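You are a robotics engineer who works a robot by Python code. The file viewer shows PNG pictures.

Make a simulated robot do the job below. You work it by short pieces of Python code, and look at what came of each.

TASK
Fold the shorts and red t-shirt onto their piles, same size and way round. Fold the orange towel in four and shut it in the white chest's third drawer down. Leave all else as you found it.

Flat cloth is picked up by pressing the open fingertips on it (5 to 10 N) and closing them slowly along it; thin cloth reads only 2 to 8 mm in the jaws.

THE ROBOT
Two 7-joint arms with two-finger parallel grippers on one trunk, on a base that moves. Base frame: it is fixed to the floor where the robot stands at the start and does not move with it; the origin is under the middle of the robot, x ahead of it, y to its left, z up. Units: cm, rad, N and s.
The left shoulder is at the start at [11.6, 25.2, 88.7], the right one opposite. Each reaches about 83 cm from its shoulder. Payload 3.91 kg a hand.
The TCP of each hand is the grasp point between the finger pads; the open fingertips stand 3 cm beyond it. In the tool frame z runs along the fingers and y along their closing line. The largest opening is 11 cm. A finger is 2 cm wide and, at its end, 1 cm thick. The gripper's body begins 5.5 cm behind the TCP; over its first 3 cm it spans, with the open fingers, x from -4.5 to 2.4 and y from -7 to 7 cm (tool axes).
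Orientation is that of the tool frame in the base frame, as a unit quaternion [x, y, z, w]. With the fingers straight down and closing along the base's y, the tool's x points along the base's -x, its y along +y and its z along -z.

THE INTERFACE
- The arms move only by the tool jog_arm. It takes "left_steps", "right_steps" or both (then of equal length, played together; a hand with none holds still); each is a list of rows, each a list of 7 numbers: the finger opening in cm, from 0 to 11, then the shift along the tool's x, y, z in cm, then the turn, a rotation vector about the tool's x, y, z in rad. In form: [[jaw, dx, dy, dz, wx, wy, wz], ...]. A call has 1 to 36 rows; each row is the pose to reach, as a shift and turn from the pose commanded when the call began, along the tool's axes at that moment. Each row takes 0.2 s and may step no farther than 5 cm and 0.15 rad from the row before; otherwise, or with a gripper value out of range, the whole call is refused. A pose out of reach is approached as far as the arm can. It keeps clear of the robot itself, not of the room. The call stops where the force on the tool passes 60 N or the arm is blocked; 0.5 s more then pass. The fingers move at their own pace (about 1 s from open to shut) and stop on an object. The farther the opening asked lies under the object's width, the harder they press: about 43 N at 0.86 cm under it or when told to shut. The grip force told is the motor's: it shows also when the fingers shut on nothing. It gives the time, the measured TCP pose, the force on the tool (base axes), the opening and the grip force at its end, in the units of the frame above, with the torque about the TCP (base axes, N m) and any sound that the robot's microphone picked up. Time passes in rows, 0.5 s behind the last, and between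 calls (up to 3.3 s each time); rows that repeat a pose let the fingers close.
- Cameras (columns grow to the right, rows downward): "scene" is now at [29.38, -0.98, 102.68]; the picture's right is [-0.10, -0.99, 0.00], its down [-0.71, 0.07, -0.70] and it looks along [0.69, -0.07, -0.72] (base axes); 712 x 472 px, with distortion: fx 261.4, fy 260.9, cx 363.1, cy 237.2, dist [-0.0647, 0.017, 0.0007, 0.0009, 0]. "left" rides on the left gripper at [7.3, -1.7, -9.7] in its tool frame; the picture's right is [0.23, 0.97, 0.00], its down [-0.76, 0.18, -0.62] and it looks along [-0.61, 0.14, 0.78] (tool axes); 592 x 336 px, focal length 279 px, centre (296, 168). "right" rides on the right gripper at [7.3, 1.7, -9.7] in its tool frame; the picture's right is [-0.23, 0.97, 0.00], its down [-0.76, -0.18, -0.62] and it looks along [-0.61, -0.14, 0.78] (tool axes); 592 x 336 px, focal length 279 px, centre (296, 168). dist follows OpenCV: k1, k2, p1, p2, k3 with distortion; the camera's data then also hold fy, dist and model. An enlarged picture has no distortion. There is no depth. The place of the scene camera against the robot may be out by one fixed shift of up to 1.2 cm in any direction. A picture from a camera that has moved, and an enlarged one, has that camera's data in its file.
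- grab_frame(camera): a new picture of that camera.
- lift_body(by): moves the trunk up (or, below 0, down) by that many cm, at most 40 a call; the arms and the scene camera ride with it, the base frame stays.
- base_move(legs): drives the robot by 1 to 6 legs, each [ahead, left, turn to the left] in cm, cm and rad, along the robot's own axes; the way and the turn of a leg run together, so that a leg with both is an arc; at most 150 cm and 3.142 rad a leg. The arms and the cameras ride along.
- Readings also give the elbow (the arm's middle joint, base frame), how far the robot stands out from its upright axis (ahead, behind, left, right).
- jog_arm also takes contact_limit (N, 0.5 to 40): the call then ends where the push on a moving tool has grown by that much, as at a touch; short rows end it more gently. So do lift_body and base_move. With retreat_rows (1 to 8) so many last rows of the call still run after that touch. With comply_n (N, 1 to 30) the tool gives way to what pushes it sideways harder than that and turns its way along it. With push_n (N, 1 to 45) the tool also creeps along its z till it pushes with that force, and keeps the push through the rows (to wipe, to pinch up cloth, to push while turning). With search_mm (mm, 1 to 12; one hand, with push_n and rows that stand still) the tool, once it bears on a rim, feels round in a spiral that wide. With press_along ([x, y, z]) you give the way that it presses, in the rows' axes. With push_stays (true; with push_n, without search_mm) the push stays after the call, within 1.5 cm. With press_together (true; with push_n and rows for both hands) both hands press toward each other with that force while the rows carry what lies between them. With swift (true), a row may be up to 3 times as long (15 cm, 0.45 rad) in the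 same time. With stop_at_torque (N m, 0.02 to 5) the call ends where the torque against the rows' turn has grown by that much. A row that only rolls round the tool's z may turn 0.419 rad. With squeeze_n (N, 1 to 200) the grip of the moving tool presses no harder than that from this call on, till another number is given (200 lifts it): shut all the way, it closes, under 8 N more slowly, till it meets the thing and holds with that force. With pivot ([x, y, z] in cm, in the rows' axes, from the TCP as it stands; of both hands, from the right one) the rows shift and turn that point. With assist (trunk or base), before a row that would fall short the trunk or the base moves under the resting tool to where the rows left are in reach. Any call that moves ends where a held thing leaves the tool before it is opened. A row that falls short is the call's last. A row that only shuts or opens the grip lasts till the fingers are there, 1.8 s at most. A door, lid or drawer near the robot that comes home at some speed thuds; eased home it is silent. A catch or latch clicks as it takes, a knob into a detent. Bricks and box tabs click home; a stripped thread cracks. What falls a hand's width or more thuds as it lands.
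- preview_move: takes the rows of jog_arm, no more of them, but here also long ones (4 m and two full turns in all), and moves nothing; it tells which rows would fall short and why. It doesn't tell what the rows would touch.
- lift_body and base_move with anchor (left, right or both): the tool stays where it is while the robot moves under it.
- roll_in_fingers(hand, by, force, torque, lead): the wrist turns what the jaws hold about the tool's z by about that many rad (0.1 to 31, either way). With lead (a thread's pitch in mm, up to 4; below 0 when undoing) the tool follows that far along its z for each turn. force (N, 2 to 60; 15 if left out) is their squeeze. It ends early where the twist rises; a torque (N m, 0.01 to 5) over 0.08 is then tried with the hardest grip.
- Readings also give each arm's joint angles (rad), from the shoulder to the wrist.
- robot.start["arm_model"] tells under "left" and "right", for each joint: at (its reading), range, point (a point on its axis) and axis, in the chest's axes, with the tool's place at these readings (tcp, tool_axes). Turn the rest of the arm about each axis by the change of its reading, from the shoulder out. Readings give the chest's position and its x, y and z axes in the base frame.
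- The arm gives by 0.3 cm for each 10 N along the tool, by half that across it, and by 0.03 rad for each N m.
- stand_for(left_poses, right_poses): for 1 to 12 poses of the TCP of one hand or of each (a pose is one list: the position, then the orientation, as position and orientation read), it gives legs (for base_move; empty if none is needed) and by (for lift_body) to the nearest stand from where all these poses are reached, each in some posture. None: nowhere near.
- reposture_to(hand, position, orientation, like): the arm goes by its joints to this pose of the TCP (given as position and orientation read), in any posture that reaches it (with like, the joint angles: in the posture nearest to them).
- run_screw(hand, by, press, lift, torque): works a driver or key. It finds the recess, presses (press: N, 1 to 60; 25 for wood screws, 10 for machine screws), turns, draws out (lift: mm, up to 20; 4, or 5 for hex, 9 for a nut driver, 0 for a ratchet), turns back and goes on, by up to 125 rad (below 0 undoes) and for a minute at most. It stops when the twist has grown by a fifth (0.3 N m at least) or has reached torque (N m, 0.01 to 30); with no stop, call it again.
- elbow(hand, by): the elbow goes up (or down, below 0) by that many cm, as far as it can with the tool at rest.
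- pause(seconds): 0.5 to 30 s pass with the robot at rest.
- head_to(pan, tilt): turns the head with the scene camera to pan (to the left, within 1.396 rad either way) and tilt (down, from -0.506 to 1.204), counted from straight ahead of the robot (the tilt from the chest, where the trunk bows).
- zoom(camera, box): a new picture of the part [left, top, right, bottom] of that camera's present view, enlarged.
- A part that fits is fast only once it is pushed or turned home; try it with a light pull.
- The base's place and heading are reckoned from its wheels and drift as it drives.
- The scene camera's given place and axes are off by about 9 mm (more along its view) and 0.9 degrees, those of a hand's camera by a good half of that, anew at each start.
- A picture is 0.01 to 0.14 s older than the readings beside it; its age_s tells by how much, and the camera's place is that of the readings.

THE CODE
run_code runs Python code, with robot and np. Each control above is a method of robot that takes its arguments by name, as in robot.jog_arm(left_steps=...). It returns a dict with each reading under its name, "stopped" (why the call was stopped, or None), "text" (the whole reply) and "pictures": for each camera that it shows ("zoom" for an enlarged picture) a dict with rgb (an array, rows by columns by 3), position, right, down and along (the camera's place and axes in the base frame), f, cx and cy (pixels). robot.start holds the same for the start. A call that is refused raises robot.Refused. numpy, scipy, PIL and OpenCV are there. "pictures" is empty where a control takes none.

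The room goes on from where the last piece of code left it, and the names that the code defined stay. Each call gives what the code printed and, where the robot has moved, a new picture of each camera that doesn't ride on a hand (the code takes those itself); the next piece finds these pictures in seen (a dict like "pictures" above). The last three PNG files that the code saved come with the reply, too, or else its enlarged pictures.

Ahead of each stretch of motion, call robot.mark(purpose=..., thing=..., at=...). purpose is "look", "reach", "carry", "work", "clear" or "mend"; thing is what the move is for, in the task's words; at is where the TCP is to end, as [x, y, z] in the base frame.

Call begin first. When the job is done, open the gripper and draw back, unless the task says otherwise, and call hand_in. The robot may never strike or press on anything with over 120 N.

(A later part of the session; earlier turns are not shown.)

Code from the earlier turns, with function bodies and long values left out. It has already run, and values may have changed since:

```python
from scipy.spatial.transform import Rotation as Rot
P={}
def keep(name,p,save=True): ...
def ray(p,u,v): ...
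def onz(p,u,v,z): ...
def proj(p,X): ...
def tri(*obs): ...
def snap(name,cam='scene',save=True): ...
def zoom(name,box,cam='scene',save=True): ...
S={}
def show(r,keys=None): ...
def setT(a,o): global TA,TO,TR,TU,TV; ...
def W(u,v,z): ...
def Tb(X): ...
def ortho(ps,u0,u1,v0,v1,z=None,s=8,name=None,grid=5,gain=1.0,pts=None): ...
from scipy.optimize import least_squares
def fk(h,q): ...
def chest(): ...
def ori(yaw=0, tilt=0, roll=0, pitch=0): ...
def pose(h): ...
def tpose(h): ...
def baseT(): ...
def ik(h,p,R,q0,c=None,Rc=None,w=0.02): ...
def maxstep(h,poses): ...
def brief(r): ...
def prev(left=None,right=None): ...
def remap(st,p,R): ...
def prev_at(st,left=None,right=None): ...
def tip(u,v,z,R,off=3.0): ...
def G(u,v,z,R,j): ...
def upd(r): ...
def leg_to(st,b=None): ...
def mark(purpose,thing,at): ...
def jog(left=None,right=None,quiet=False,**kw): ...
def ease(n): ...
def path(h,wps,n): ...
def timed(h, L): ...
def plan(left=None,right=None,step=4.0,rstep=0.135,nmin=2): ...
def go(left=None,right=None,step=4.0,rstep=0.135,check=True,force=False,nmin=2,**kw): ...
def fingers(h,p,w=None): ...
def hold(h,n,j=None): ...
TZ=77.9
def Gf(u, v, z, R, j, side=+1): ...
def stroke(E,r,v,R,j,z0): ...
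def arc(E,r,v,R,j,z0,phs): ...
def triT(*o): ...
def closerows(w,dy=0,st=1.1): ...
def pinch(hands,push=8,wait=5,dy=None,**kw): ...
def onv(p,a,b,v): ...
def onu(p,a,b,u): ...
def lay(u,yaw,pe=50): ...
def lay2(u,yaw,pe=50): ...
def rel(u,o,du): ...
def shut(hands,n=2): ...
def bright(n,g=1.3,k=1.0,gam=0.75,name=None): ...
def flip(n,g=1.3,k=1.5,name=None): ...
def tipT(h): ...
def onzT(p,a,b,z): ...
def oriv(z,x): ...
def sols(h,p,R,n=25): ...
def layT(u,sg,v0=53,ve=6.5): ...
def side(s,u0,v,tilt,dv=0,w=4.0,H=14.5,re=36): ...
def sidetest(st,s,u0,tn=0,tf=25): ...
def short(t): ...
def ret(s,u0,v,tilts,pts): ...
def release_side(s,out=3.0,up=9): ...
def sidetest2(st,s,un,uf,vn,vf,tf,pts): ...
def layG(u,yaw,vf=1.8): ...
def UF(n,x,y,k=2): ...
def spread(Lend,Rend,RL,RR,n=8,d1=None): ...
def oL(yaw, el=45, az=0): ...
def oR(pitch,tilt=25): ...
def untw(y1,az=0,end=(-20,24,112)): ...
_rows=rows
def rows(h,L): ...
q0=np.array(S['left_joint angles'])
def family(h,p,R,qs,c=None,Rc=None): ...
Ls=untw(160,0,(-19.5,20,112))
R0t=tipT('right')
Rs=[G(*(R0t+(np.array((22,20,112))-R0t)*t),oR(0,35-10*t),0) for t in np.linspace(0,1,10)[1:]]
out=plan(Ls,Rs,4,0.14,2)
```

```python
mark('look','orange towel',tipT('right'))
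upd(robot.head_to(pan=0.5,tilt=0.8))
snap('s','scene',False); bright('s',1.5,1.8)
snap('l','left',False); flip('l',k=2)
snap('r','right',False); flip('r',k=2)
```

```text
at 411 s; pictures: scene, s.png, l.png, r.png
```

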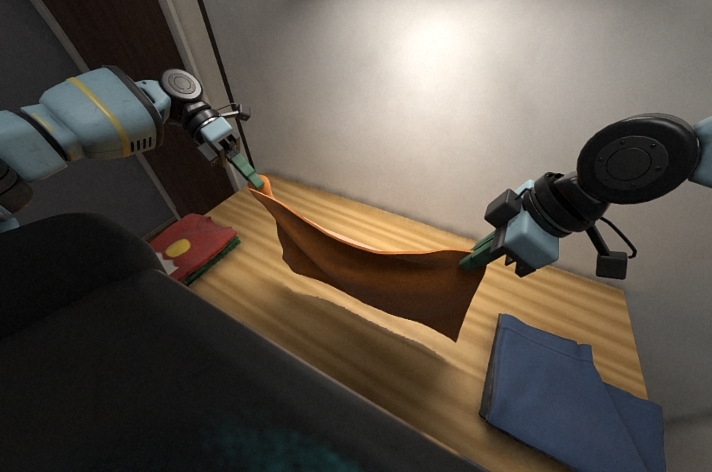

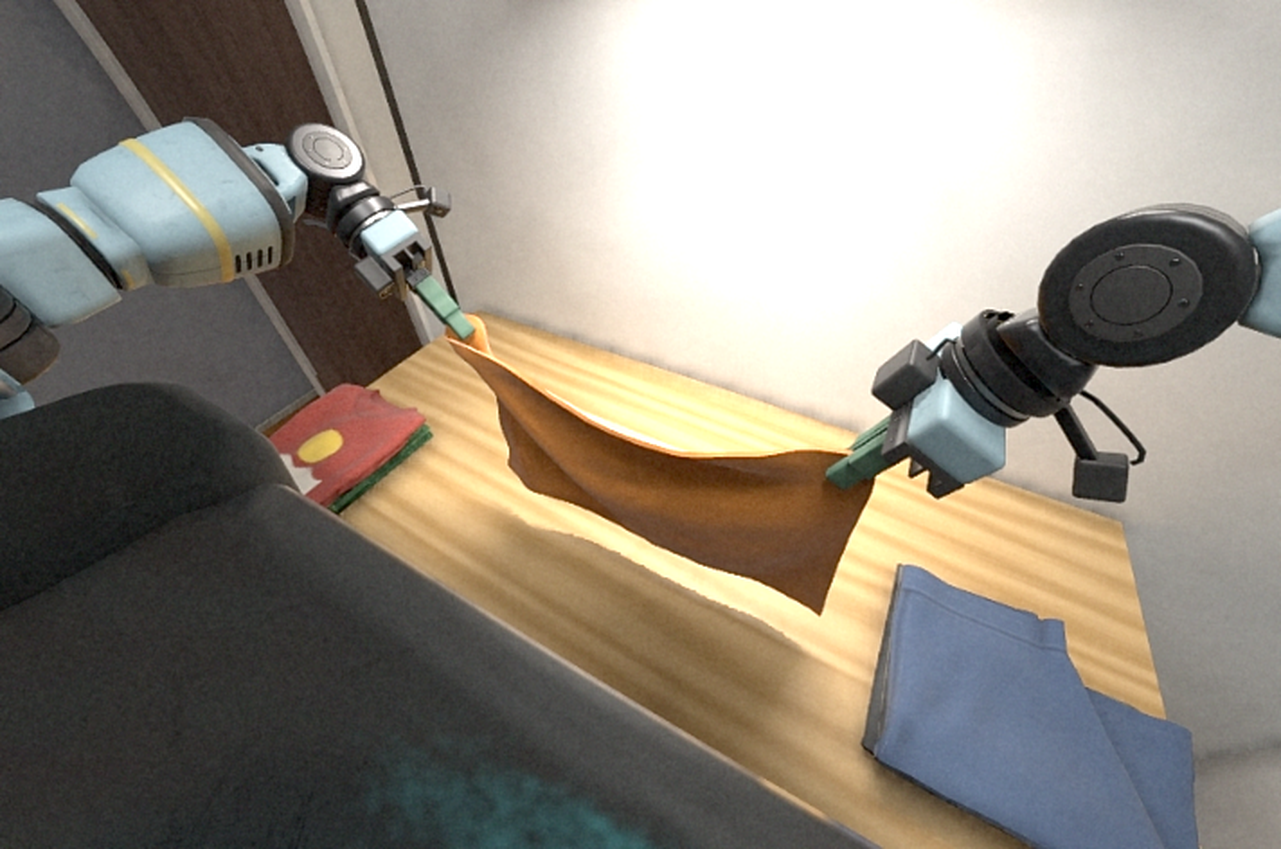

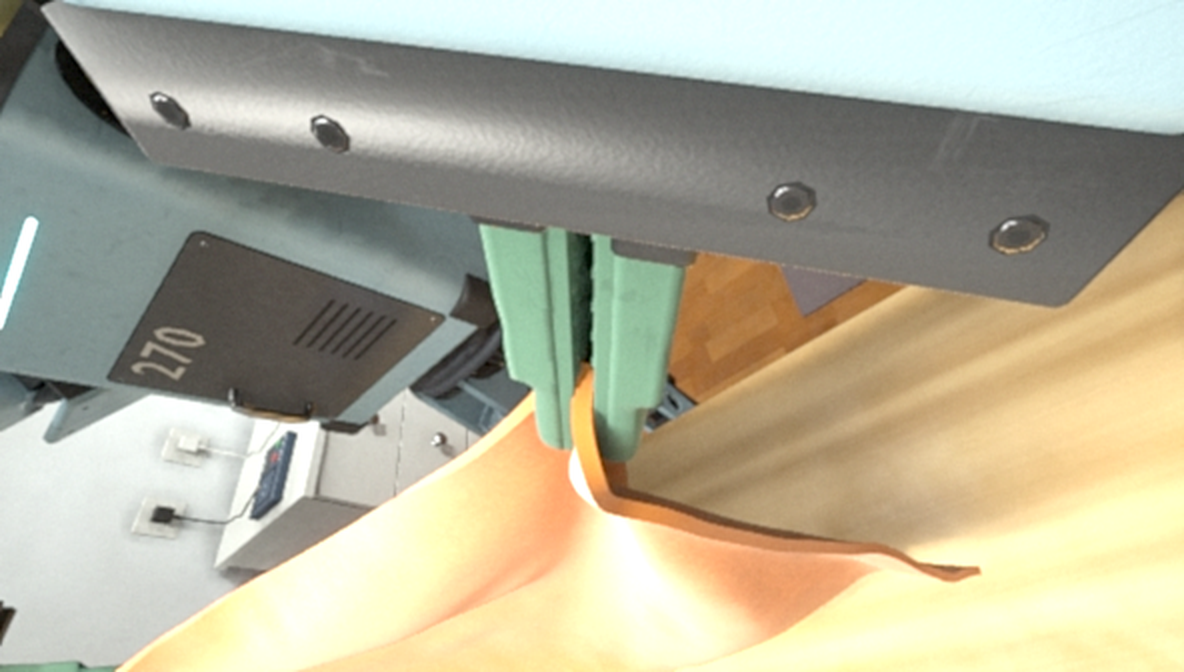

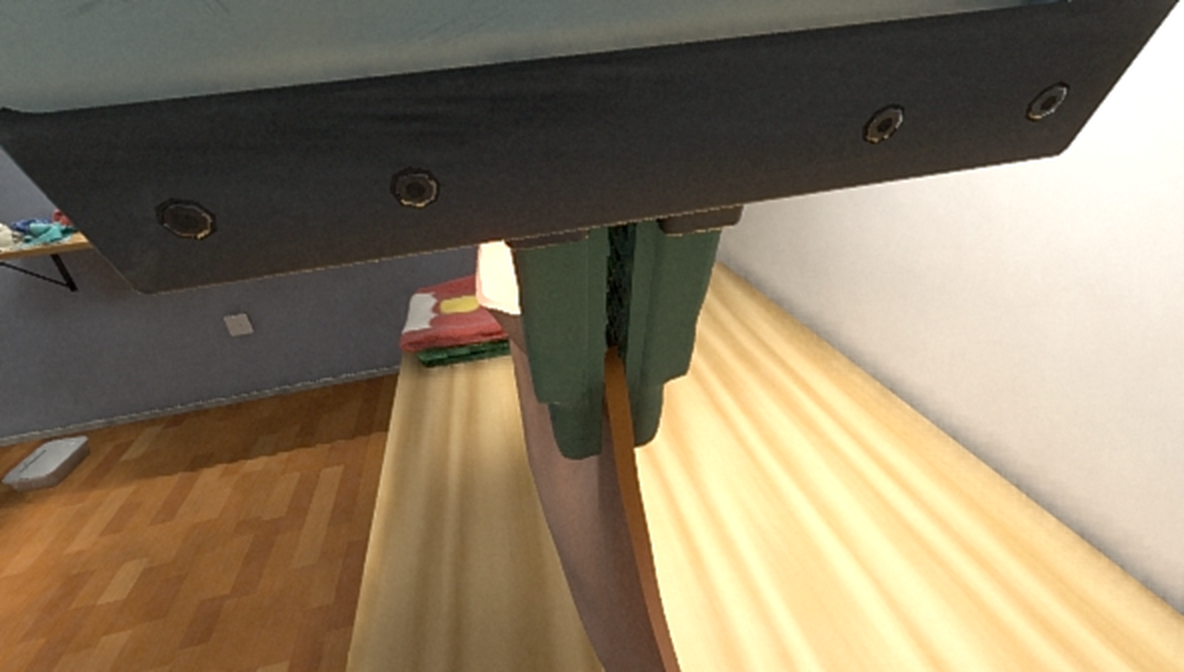

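```python
k=1.8
for nm,(x,y) in dict(BR=(821,615),BL=(510,462),BL2=(527,487),Bm=(690,558)).items():
    print(nm,[np.round(onv(P['s'],x/k,y/k,v),1) for v in (18,20,22)])
print('BL tri',triT((P['s'],510/k,462/k),UF('l',979,572)))
pts=[(447,340),(500,365),(560,402),(620,436),(685,456),(750,454),(810,450),(850,453)]
X=np.array([onv(P['s'],x/k,y/k,18.5) for x,y in pts]);print(np.round(X,1),np.linalg.norm(np.diff(X,axis=0),axis=1).sum())
print(tipT('left'),tipT('right'),Tb(P['s']['position']))
for h in('left','right'):print(proj(P['s'],W(*tipT(h))[None])*k)
```

```text
BR [array([26.8, 18. , 90.8]), array([27.3, 20. , 87. ]), array([27.8, 22. , 83.2])]
BL [array([-17.3,  18. ,  92.1]), array([-20.1,  20. ,  88.4]), array([-22.9,  22. ,  84.7])]
BL2 [array([-15.4,  18. ,  87.5]), array([-18. ,  20. ,  83.5]), array([-20.7,  22. ,  79.4])]
Bm [array([10.7, 18. , 89.7]), array([10. , 20. , 85.9]), array([ 9.3, 22. , 82. ])]
BL tri (array([-21.6 ,  21.4 ,  86.17]), [0.26, 0.26])
[[-22.   18.5 110.9]
 [-14.1  18.5 110.2]
 [ -6.2  18.5 108.1]
 [  1.3  18.5 106.5]
 [  8.8  18.5 107.5]
 [ 15.   18.5 111.2]
 [ 19.6  18.5 114.3]
 [ 22.4  18.5 115.5]] 47.200578523627506
[-19.54  19.91 111.95] [ 21.95  19.98 111.98] [ 20.48  -9.25 142.45]
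[[468.83 331.95]]
[[835.58 466.42]]
at 411 s; pictures: none, as the robot has not moved
```

```python
uL,uR=-20.7,23.0
way=[(16,108.5),(15.5,105.5),(19,101.5),(25,96),(30,91.5)]
Ls=[G(uL,v,z,oL(y,45,a),0) for (v,z),y,a in zip(way,(163,165,168,172,175),(0,0,2,5,8))]
Rs=[G(uR,v,z,oR(p,t),0) for (v,z),p,t in zip(way,(0,0,0,0,5),(24,22,22,22,22))]
print(short(prev(left=Ls+[G(uL,24,87,oL(185,45,10),0),G(uL,18,80.5,oL(192,45,15),0)],right=Rs+[G(uR,24,87,oR(25,18),0),G(uR,18,80.5,oR(45,15),0)])['text']))
mark('work','orange towel',(uR,30,91.5))
r=go(left=Ls,right=Rs,step=1.6,rstep=0.1)
print(S['left_joint angles'],S['right_joint angles'])
snap('s','scene',False); bright('s',1.5,1.8)
snap('l','left',False); flip('l',k=2)
snap('r','right',False); flip('r',k=2)
```

```text
every row is in reach
left: T[-22.88  29.64  93.59] z-ax[ 0.7   0.1  -0.71] y-ax[0.71 0.01 0.7 ] F[ 1.63  0.4  -0.6 ] w=0.27 g=43.1
right: T[24.11 29.68 94.28] z-ax[-0.38  0.08 -0.92] y-ax[ 0.   -1.   -0.09] F[-1.39  0.19 -0.1 ] w=0.27 g=43.4
t 416.1 base [ 25.   -19.02   0.  ] {'stopped': None, "left joints allow a turn about the tool's z of": [5.76, -0.349], "right joints allow a turn about the tool's z of": [4.014, -2.443]}
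[1.429, 0.986, -1.808, 0.766, 2.618, -1.342, 2.665] [1.838, 0.171, -2.213, 1.428, 1.976, -0.606, -0.56]
at 417 s; pictures: scene, s.png, l.png, r.png
```

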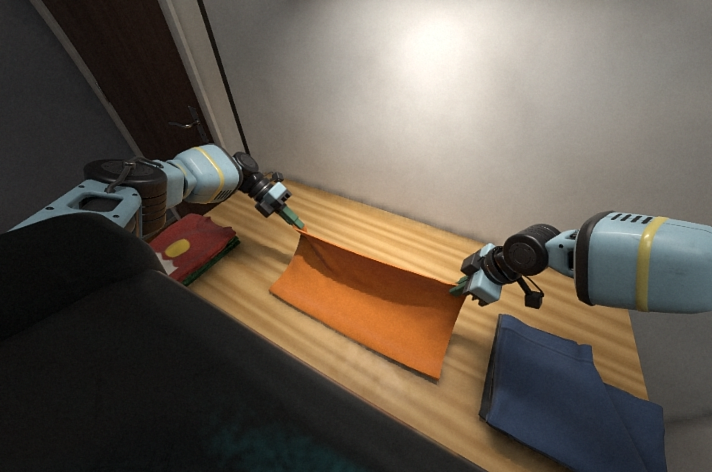

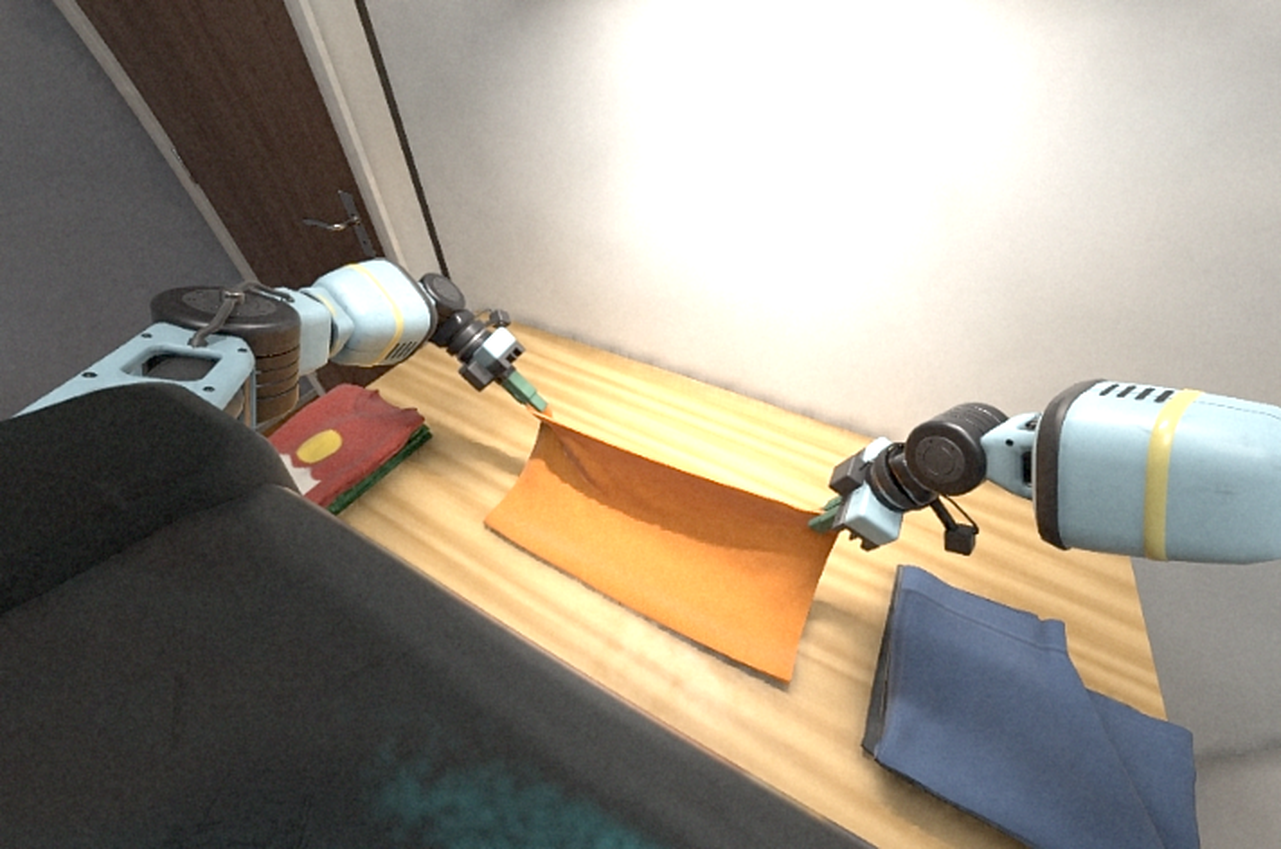

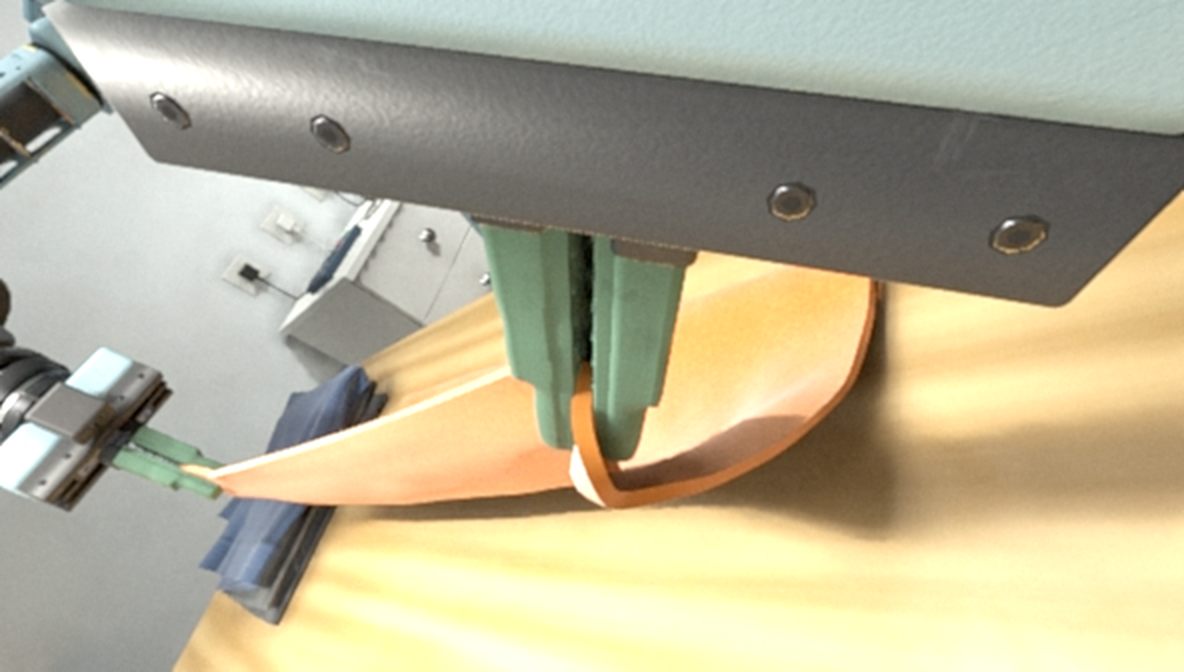

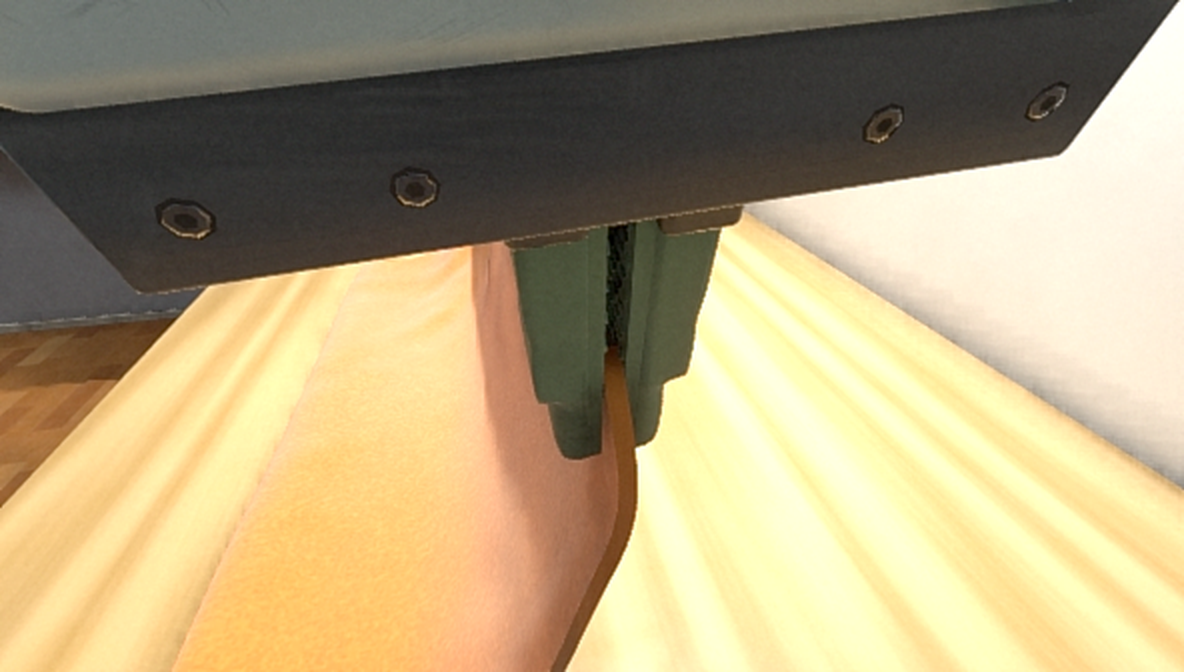

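```python
k=1.8
print('scene',onzT(P['s'],485/k,523/k,TZ+0.4),onzT(P['s'],790/k,681/k,TZ+0.4))
for x,y in[(348,285),(290,420),(230,545),(175,668)]:print('r',onzT(*UF('r',x,y),TZ+0.4))
for x,y in[(873,285),(868,330)]:print('l',onzT(*UF('l',x,y),TZ+0.4))
print('held R corner',triT(UF('l',183,468),(P['s'],845/k,520/k)))
# held corner in tool frame from own cameras (plane y=0)
for h,n,pp in[('left','l',[(585,365),(590,450),(612,497)]),('right','r',[(613,350),(625,450),(622,530)])]:
    p,R=tpose(h)
    for x,y in pp:
        o,d=ray(*UF(n,x,y));o=R.T@(Tb(o)-p);d=R.T@(d@TR)
        print(h,(x,y),[np.round(o+d*(xx-o[0])/d[0],2) for xx in (0,1,2)])
zoom('z',[410,240,510,320]);bright('z',1.6,1.3)
zoom('z2',[270,190,345,255]);bright('z2',1.6,1.3)
```

```text
scene [-22.72  13.72  78.3 ] [27.21 14.42 78.3 ]
r [-19.59  14.89  78.3 ]
r [ 2.27 14.69 78.3 ]
r [12.31 14.29 78.3 ]
r [18.41 14.21 78.3 ]
l [-22.58  16.82  78.3 ]
l [-22.29  19.36  78.3 ]
held R corner (array([25.82, 28.84, 94.8 ]), [0.08, 0.08])
left (585, 365) [array([0.  , 0.07, 0.82]), array([ 1.  , -0.18, -0.64]), array([ 2.  , -0.43, -2.1 ])]
left (590, 450) [array([ 0.  , -0.04,  5.05]), array([ 1.  , -0.27,  3.01]), array([ 2.  , -0.51,  0.96])]
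left (612, 497) [array([ 0.  , -0.78,  8.12]), array([ 1.  , -0.91,  5.65]), array([ 2.  , -1.05,  3.18])]
right (613, 350) [array([ 0.  , -0.64,  0.2 ]), array([ 1.  , -0.33, -1.2 ]), array([ 2.  , -0.03, -2.59])]
right (625, 450) [array([ 0.  , -1.19,  5.35]), array([ 1.  , -0.81,  3.24]), array([ 2.  , -0.42,  1.14])]
right (622, 530) [array([ 0.  , -1.44, 12.4 ]), array([ 1.  , -1.02,  9.32]), array([ 2.  , -0.6 ,  6.23])]
at 417 s; pictures: z.png, z2.png
```

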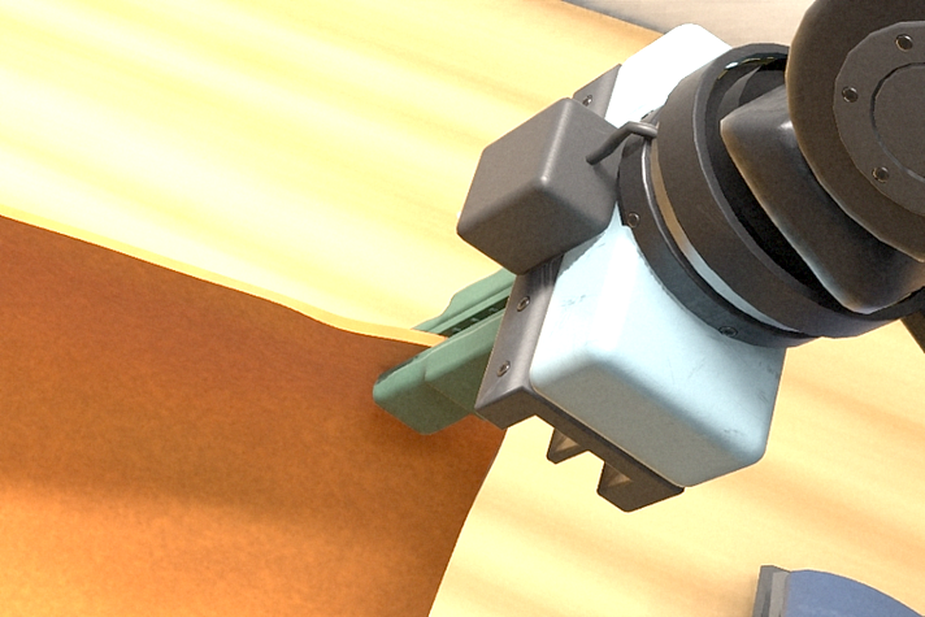

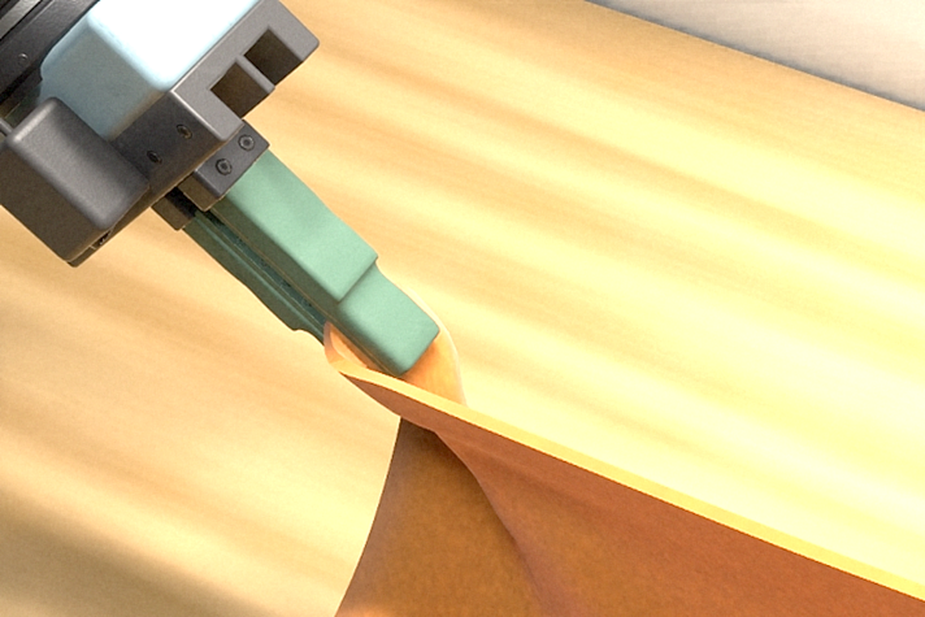

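```python
Ls=[G(-20.7,25.8,88.7,oL(178,45,16),0),G(-20.7,21.5,85,oL(180,45,25),0),G(-20.7,18.2,82.3,oL(181,45,32),0),G(-20.7,16.4,80.3,oL(182,45,36),0)]
Rs=[G(23.2,26.2,88.7,oR(18,21),0),G(23.5,22.2,85,oR(31,20),0),G(23.8,19.1,82.3,oR(41,18),0),G(24.0,17.4,80.4,oR(46,16),0)]
mark('work','orange towel',(24,17.4,80.4))
r=go(left=Ls,right=Rs,step=1.4,rstep=0.08)
print(S['left_joint angles'],S['right_joint angles'])
snap('s','scene',False)
zoom('z',[230,220,490,400]);bright('z',1.4,1.7)
snap('l','left',False); flip('l',k=2)
snap('r','right',False); flip('r',k=2)
```

```text
left: T[-22.36  15.2   82.55] z-ax[ 0.57  0.41 -0.71] y-ax[0.55 0.45 0.7 ] F[ 2.46  0.85 -0.1 ] w=0.27 g=42.6
right: T[24.78 15.34 82.43] z-ax[-0.28  0.69 -0.67] y-ax[ 0.   -0.7  -0.72] F[-1.78  0.31 -0.1 ] w=0.27 g=42.8
t 420.8 base [ 24.99 -19.01   0.  ] {'stopped': None, "left joints allow a turn about the tool's z of": [6.283, -0.175], "right joints allow a turn about the tool's z of": [3.665, -4.014]}
[0.967, 1.403, -1.696, 1.477, 2.889, -0.557, 2.738] [1.304, 0.215, -2.215, 1.902, -0.005, -1.292, 0.656]
at 421 s; pictures: scene, z.png, l.png, r.png
```

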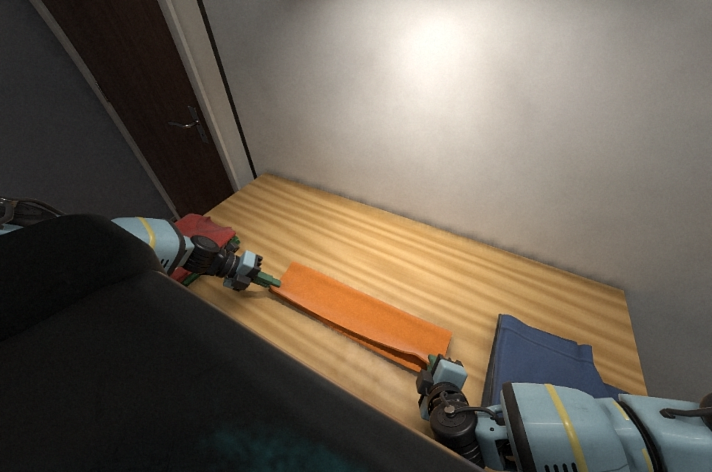

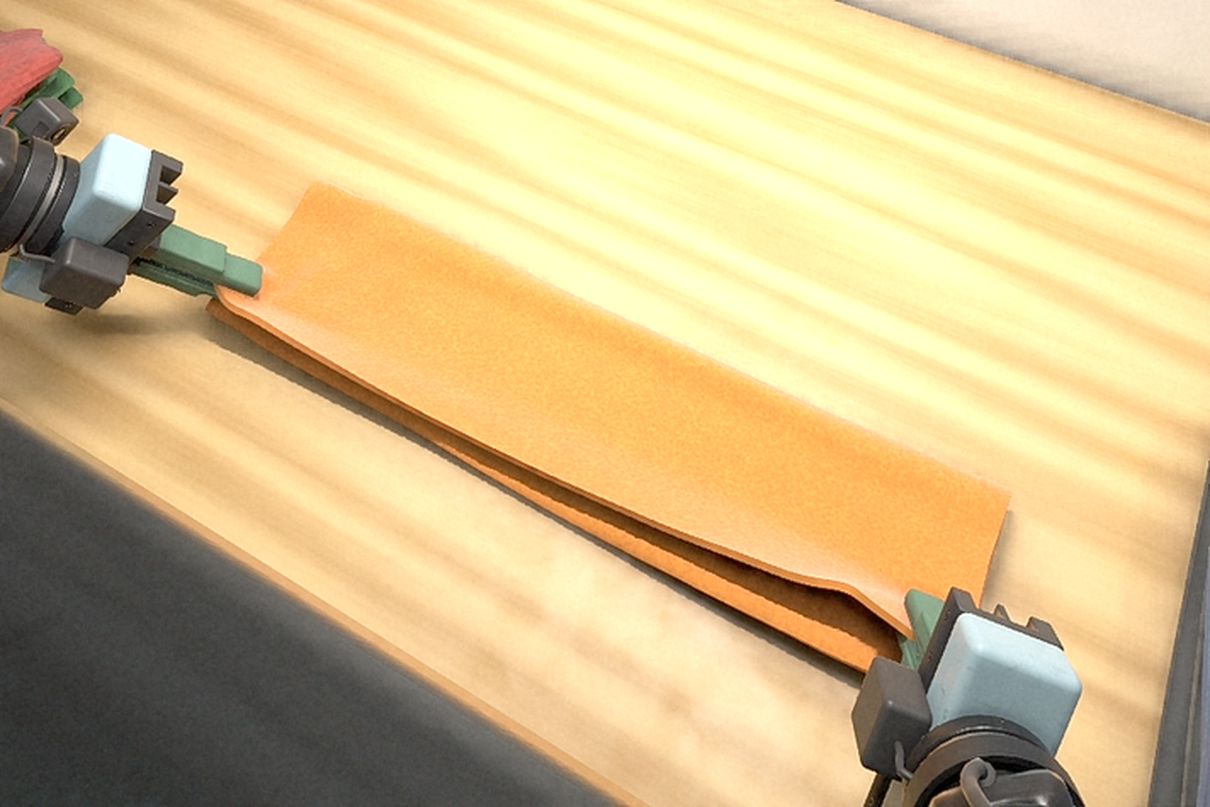

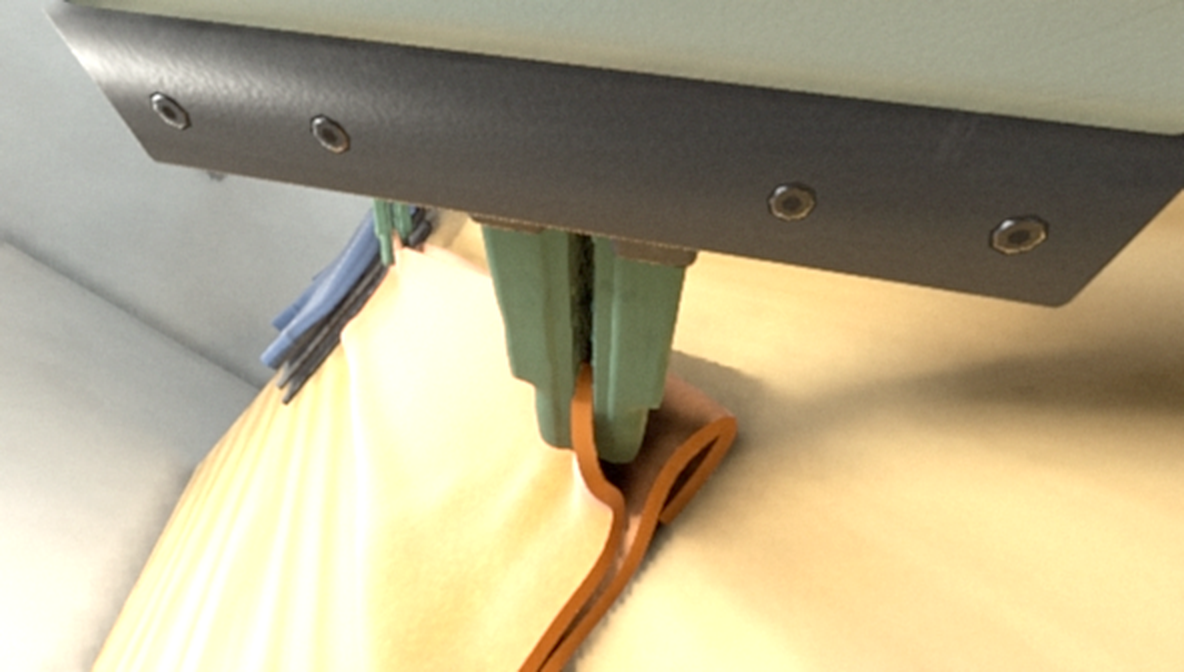

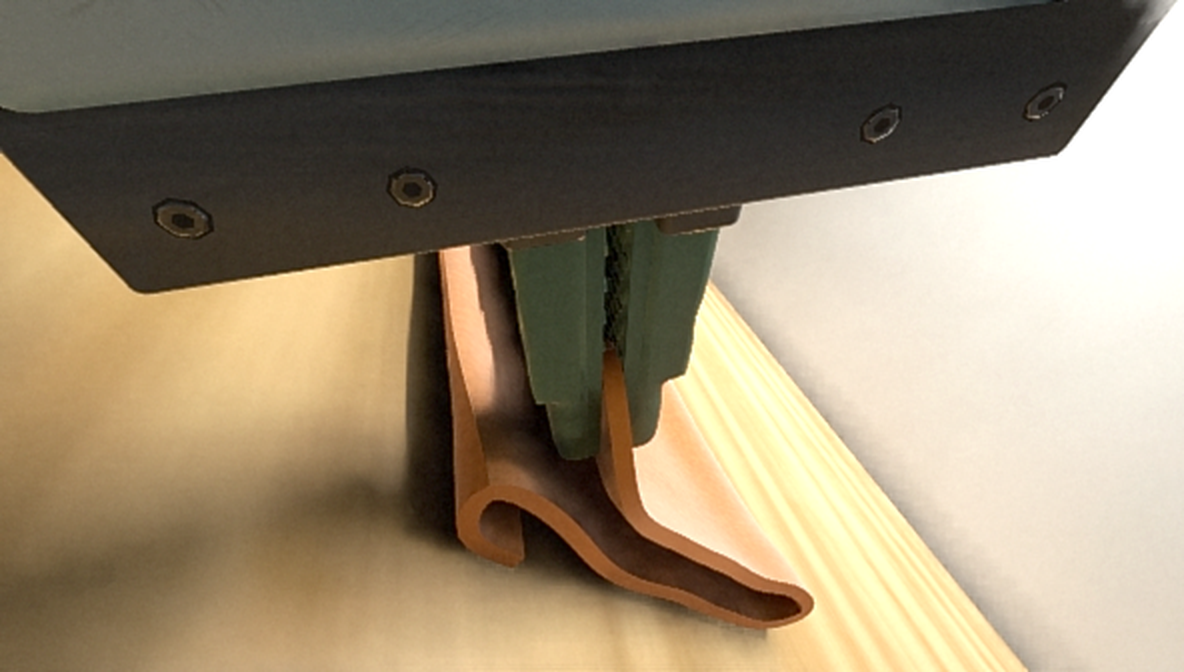

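```python
wayU=[(18,86),(17,95),(13.5,104),(10.5,109)]
Ls=[G(-20.7,v,z,oL(y,45,a),0) for (v,z),y,a in zip(wayU,(178,172,165,162),(26,14,5,2))]
Rs=[G(u,v,z,oR(p,t),0) for (v,z),u,p,t in zip(wayU,(23.7,23.2,23,23),(34,16,4,0),(19,21,22,22))]
mark('mend','orange towel',(23,10.5,109))
r=go(left=Ls,right=Rs,step=2.2,rstep=0.1)
if r:
    print(S['left_joint angles'],S['right_joint angles'])
    snap('l','left',False); flip('l',k=2)
    snap('r','right',False); flip('r',k=2)
```

```text
left: T[-22.94  10.21 111.11] z-ax[ 0.71  0.03 -0.71] y-ax[ 0.69 -0.28  0.67] F[ 3.24  0.5  -1.  ] w=0.27 g=43.3
right: T[ 24.1   10.43 111.75] z-ax[-0.37  0.01 -0.93] y-ax[-0.   -1.   -0.01] F[-3.39  0.21 -0.3 ] w=0.27 g=42.4
t 425.0 base [ 25.   -19.02   0.  ] {'stopped': None, "left joints allow a turn about the tool's z of": [5.76, -0.175], "right joints allow a turn about the tool's z of": [3.665, -3.142]}
[1.271, 1.745, -1.241, 1.735, 2.419, -1.463, 2.773] [1.988, 0.438, -1.719, 2.19, 1.688, -1.026, 0.176]
at 427 s; pictures: scene, l.png, r.png
```

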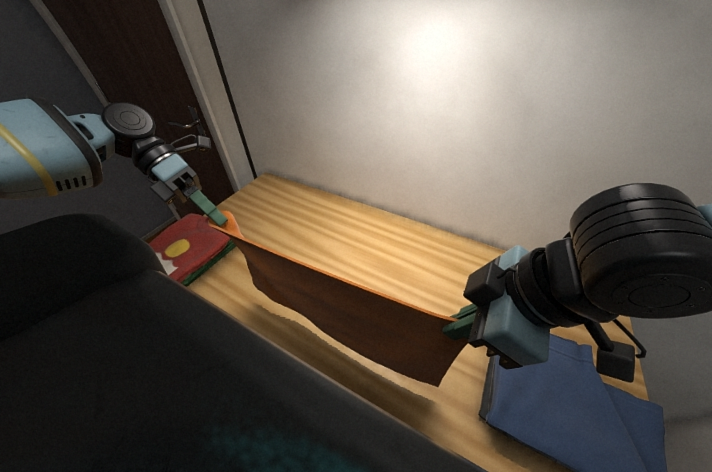

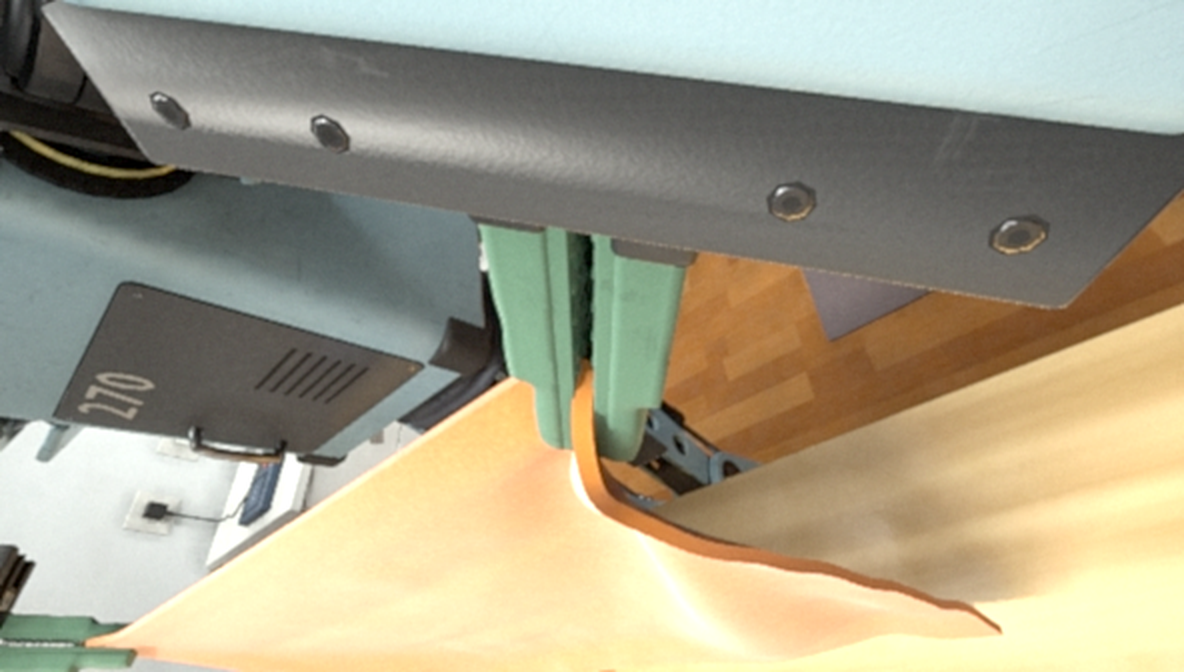

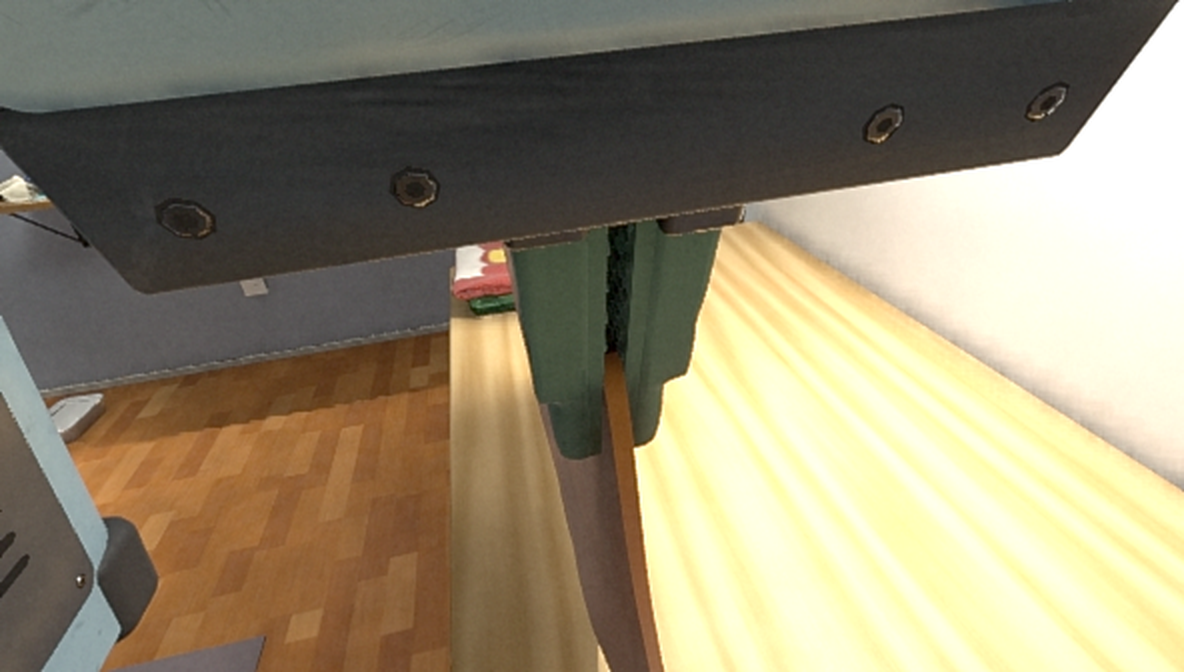

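```python
zoom('z',[220,220,480,400]);bright('z',1.6,1.7)
snap('s','scene',False);snap('l','left',False)
print(P['z']['rgb'].shape)
```

```text
(475, 712, 3)
at 427 s; pictures: z.png
```

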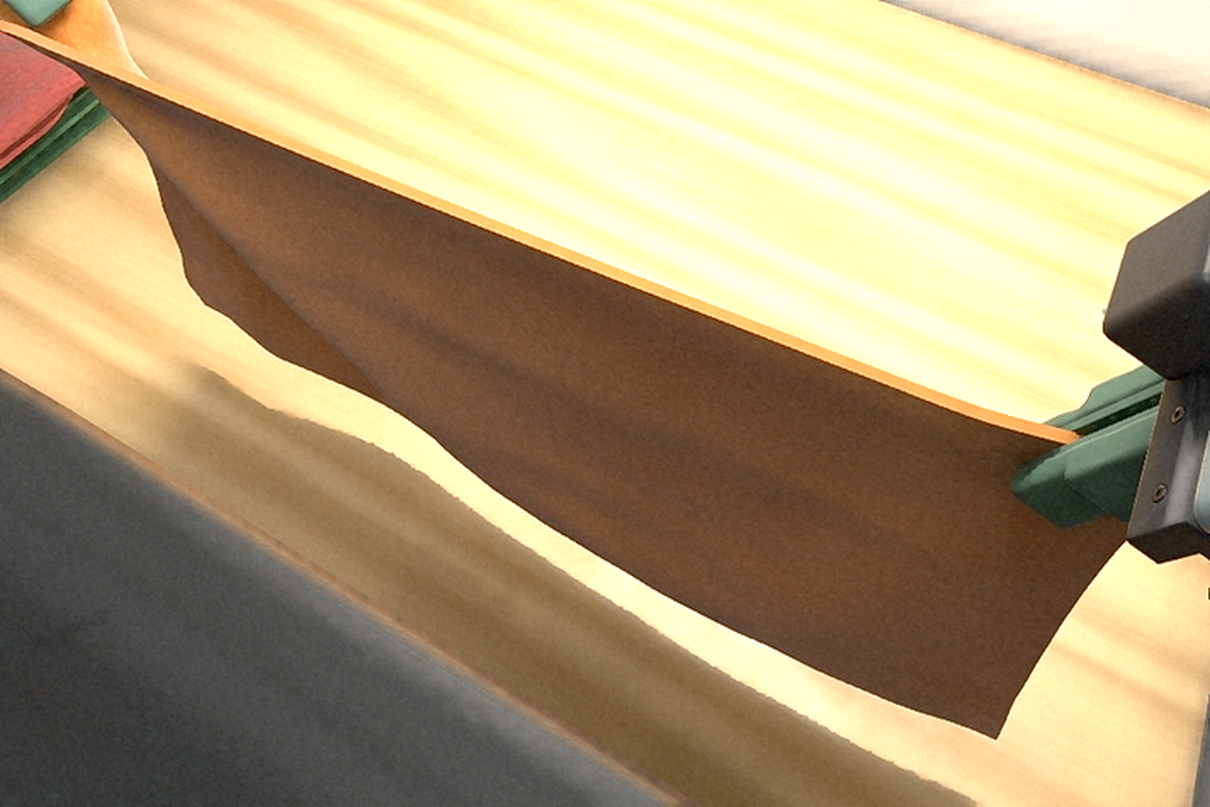

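```python
print(triT((P['z'],186/1.7,277/1.7),UF('l',1000,630)),triT((P['z'],205/1.7,302/1.7),UF('l',1000,630)),[onv(P['z'],997/1.7,738/1.7,v) for v in (10,11)])
way=[(12.5,106),(17,104),(23,101.3),(28,96.5),(32,92)]
Ls=[G(-20.4,v,z,oL(y,45,a),0) for (v,z),y,a in zip(way,(163,166,170,174,176),(3,5,8,12,16))]
Rs=[G(22.9,v,z,oR(p,22),0) for (v,z),p in zip(way,(0,0,0,2,6))]
mark('work','orange towel',(22.9,32,92))
r=go(left=Ls,right=Rs,step=1.2,rstep=0.1)
if r:
    snap('s','scene',False)
    zoom('z',[230,220,490,400]);bright('z',1.2,1.7)
    snap('l','left',False); flip('l',1.0,k=2)
    snap('r','right',False); flip('r',1.0,k=2)
```

```text
(array([-23.47,  12.56,  84.3 ]), [1.53, 1.53]) (array([-22.93,  12.46,  81.93]), [1.38, 1.38]) [array([26.77, 10.  , 85.98]), array([27.1 , 11.  , 83.02])]
left: T[-22.2   31.49  94.11] z-ax[ 0.68  0.19 -0.71] y-ax[0.7  0.12 0.71] F[ 0.33  0.48 -0.4 ] w=0.27 g=42.8
right: T[24.08 31.62 94.61] z-ax[-0.37  0.09 -0.92] y-ax[ 0.  -1.  -0.1] F[-0.51 -0.17  0.  ] w=0.27 g=42.8
t 433.2 base [ 25.   -19.02   0.  ] {'stopped': None, "left joints allow a turn about the tool's z of": [5.934, -0.175], "right joints allow a turn about the tool's z of": [4.014, -2.443]}
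at 434 s; pictures: scene, z.png, l.png, r.png
```

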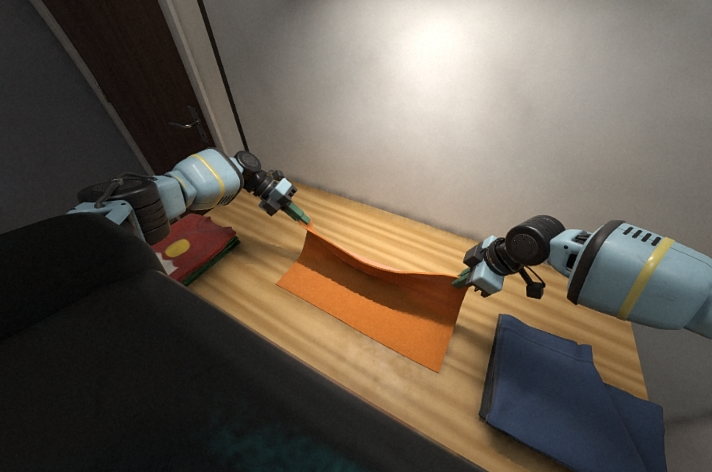

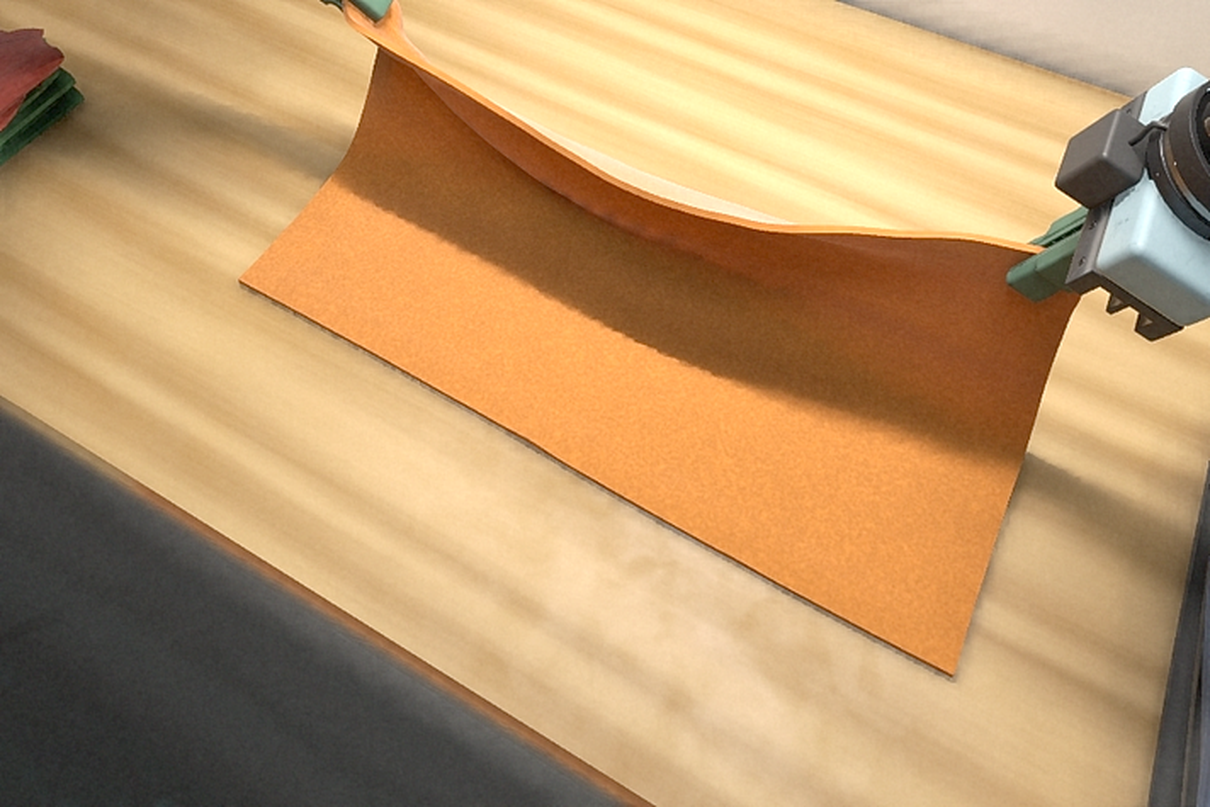

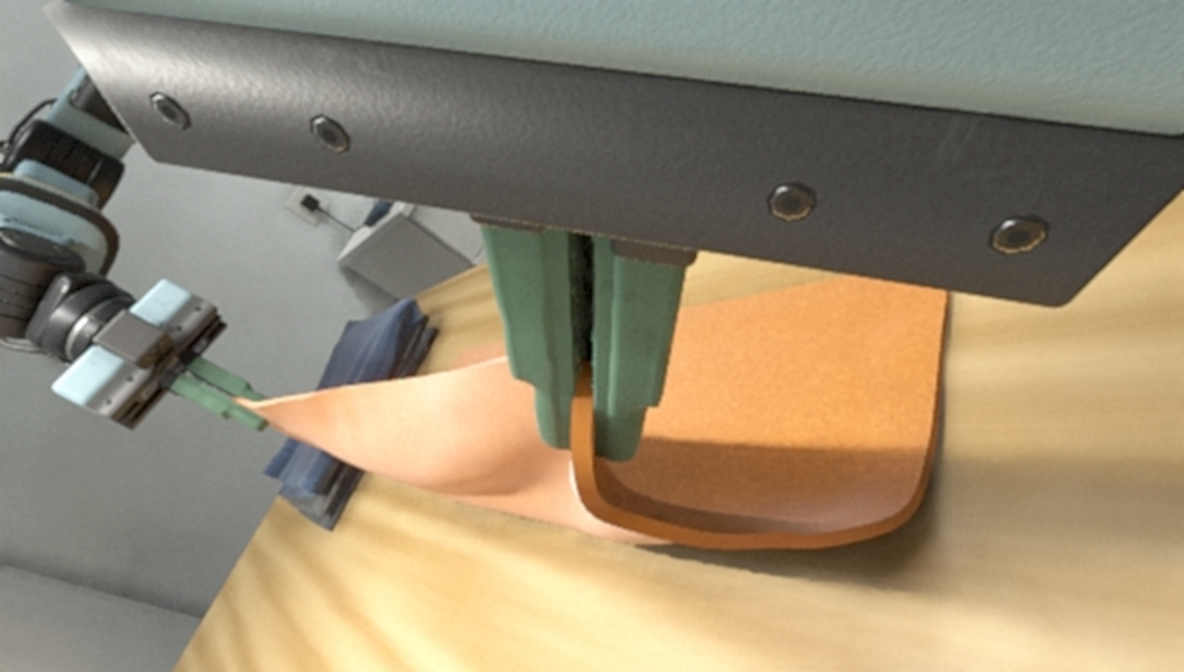

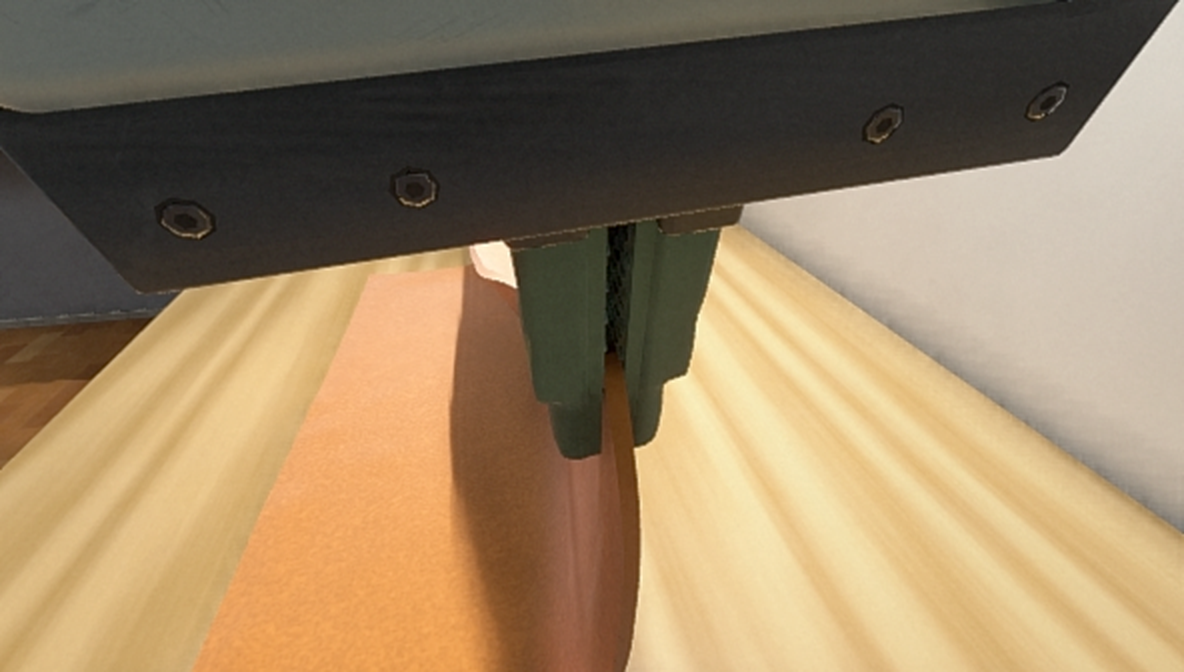

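```python
k=1.7
print('scene',onzT(P['z'],240/k,281/k,TZ+0.4),onzT(P['z'],952/k,675/k,TZ+0.4))
for x,y in[(369,276),(290,445),(196,668),(465,266)]:print('r',onzT(*UF('r',x,y),TZ+0.4))
for x,y in[(945,295),(942,370),(840,278),(690,308)]:print('l',onzT(*UF('l',x,y),TZ+0.4))
```

```text
scene [-22.57  16.31  78.3 ] [26.74 15.5  78.3 ]
r [-21.82  18.56  78.3 ]
r [ 4.71 17.28 78.3 ]
r [18.47 17.01 78.3 ]
r [-22.77  28.19  78.3 ]
l [-23.01  19.51  78.3 ]
l [-23.11  23.3   78.3 ]
l [-17.96  17.23  78.3 ]
l [-7.65 16.99 78.3 ]
at 434 s; pictures: none, as the robot has not moved
```

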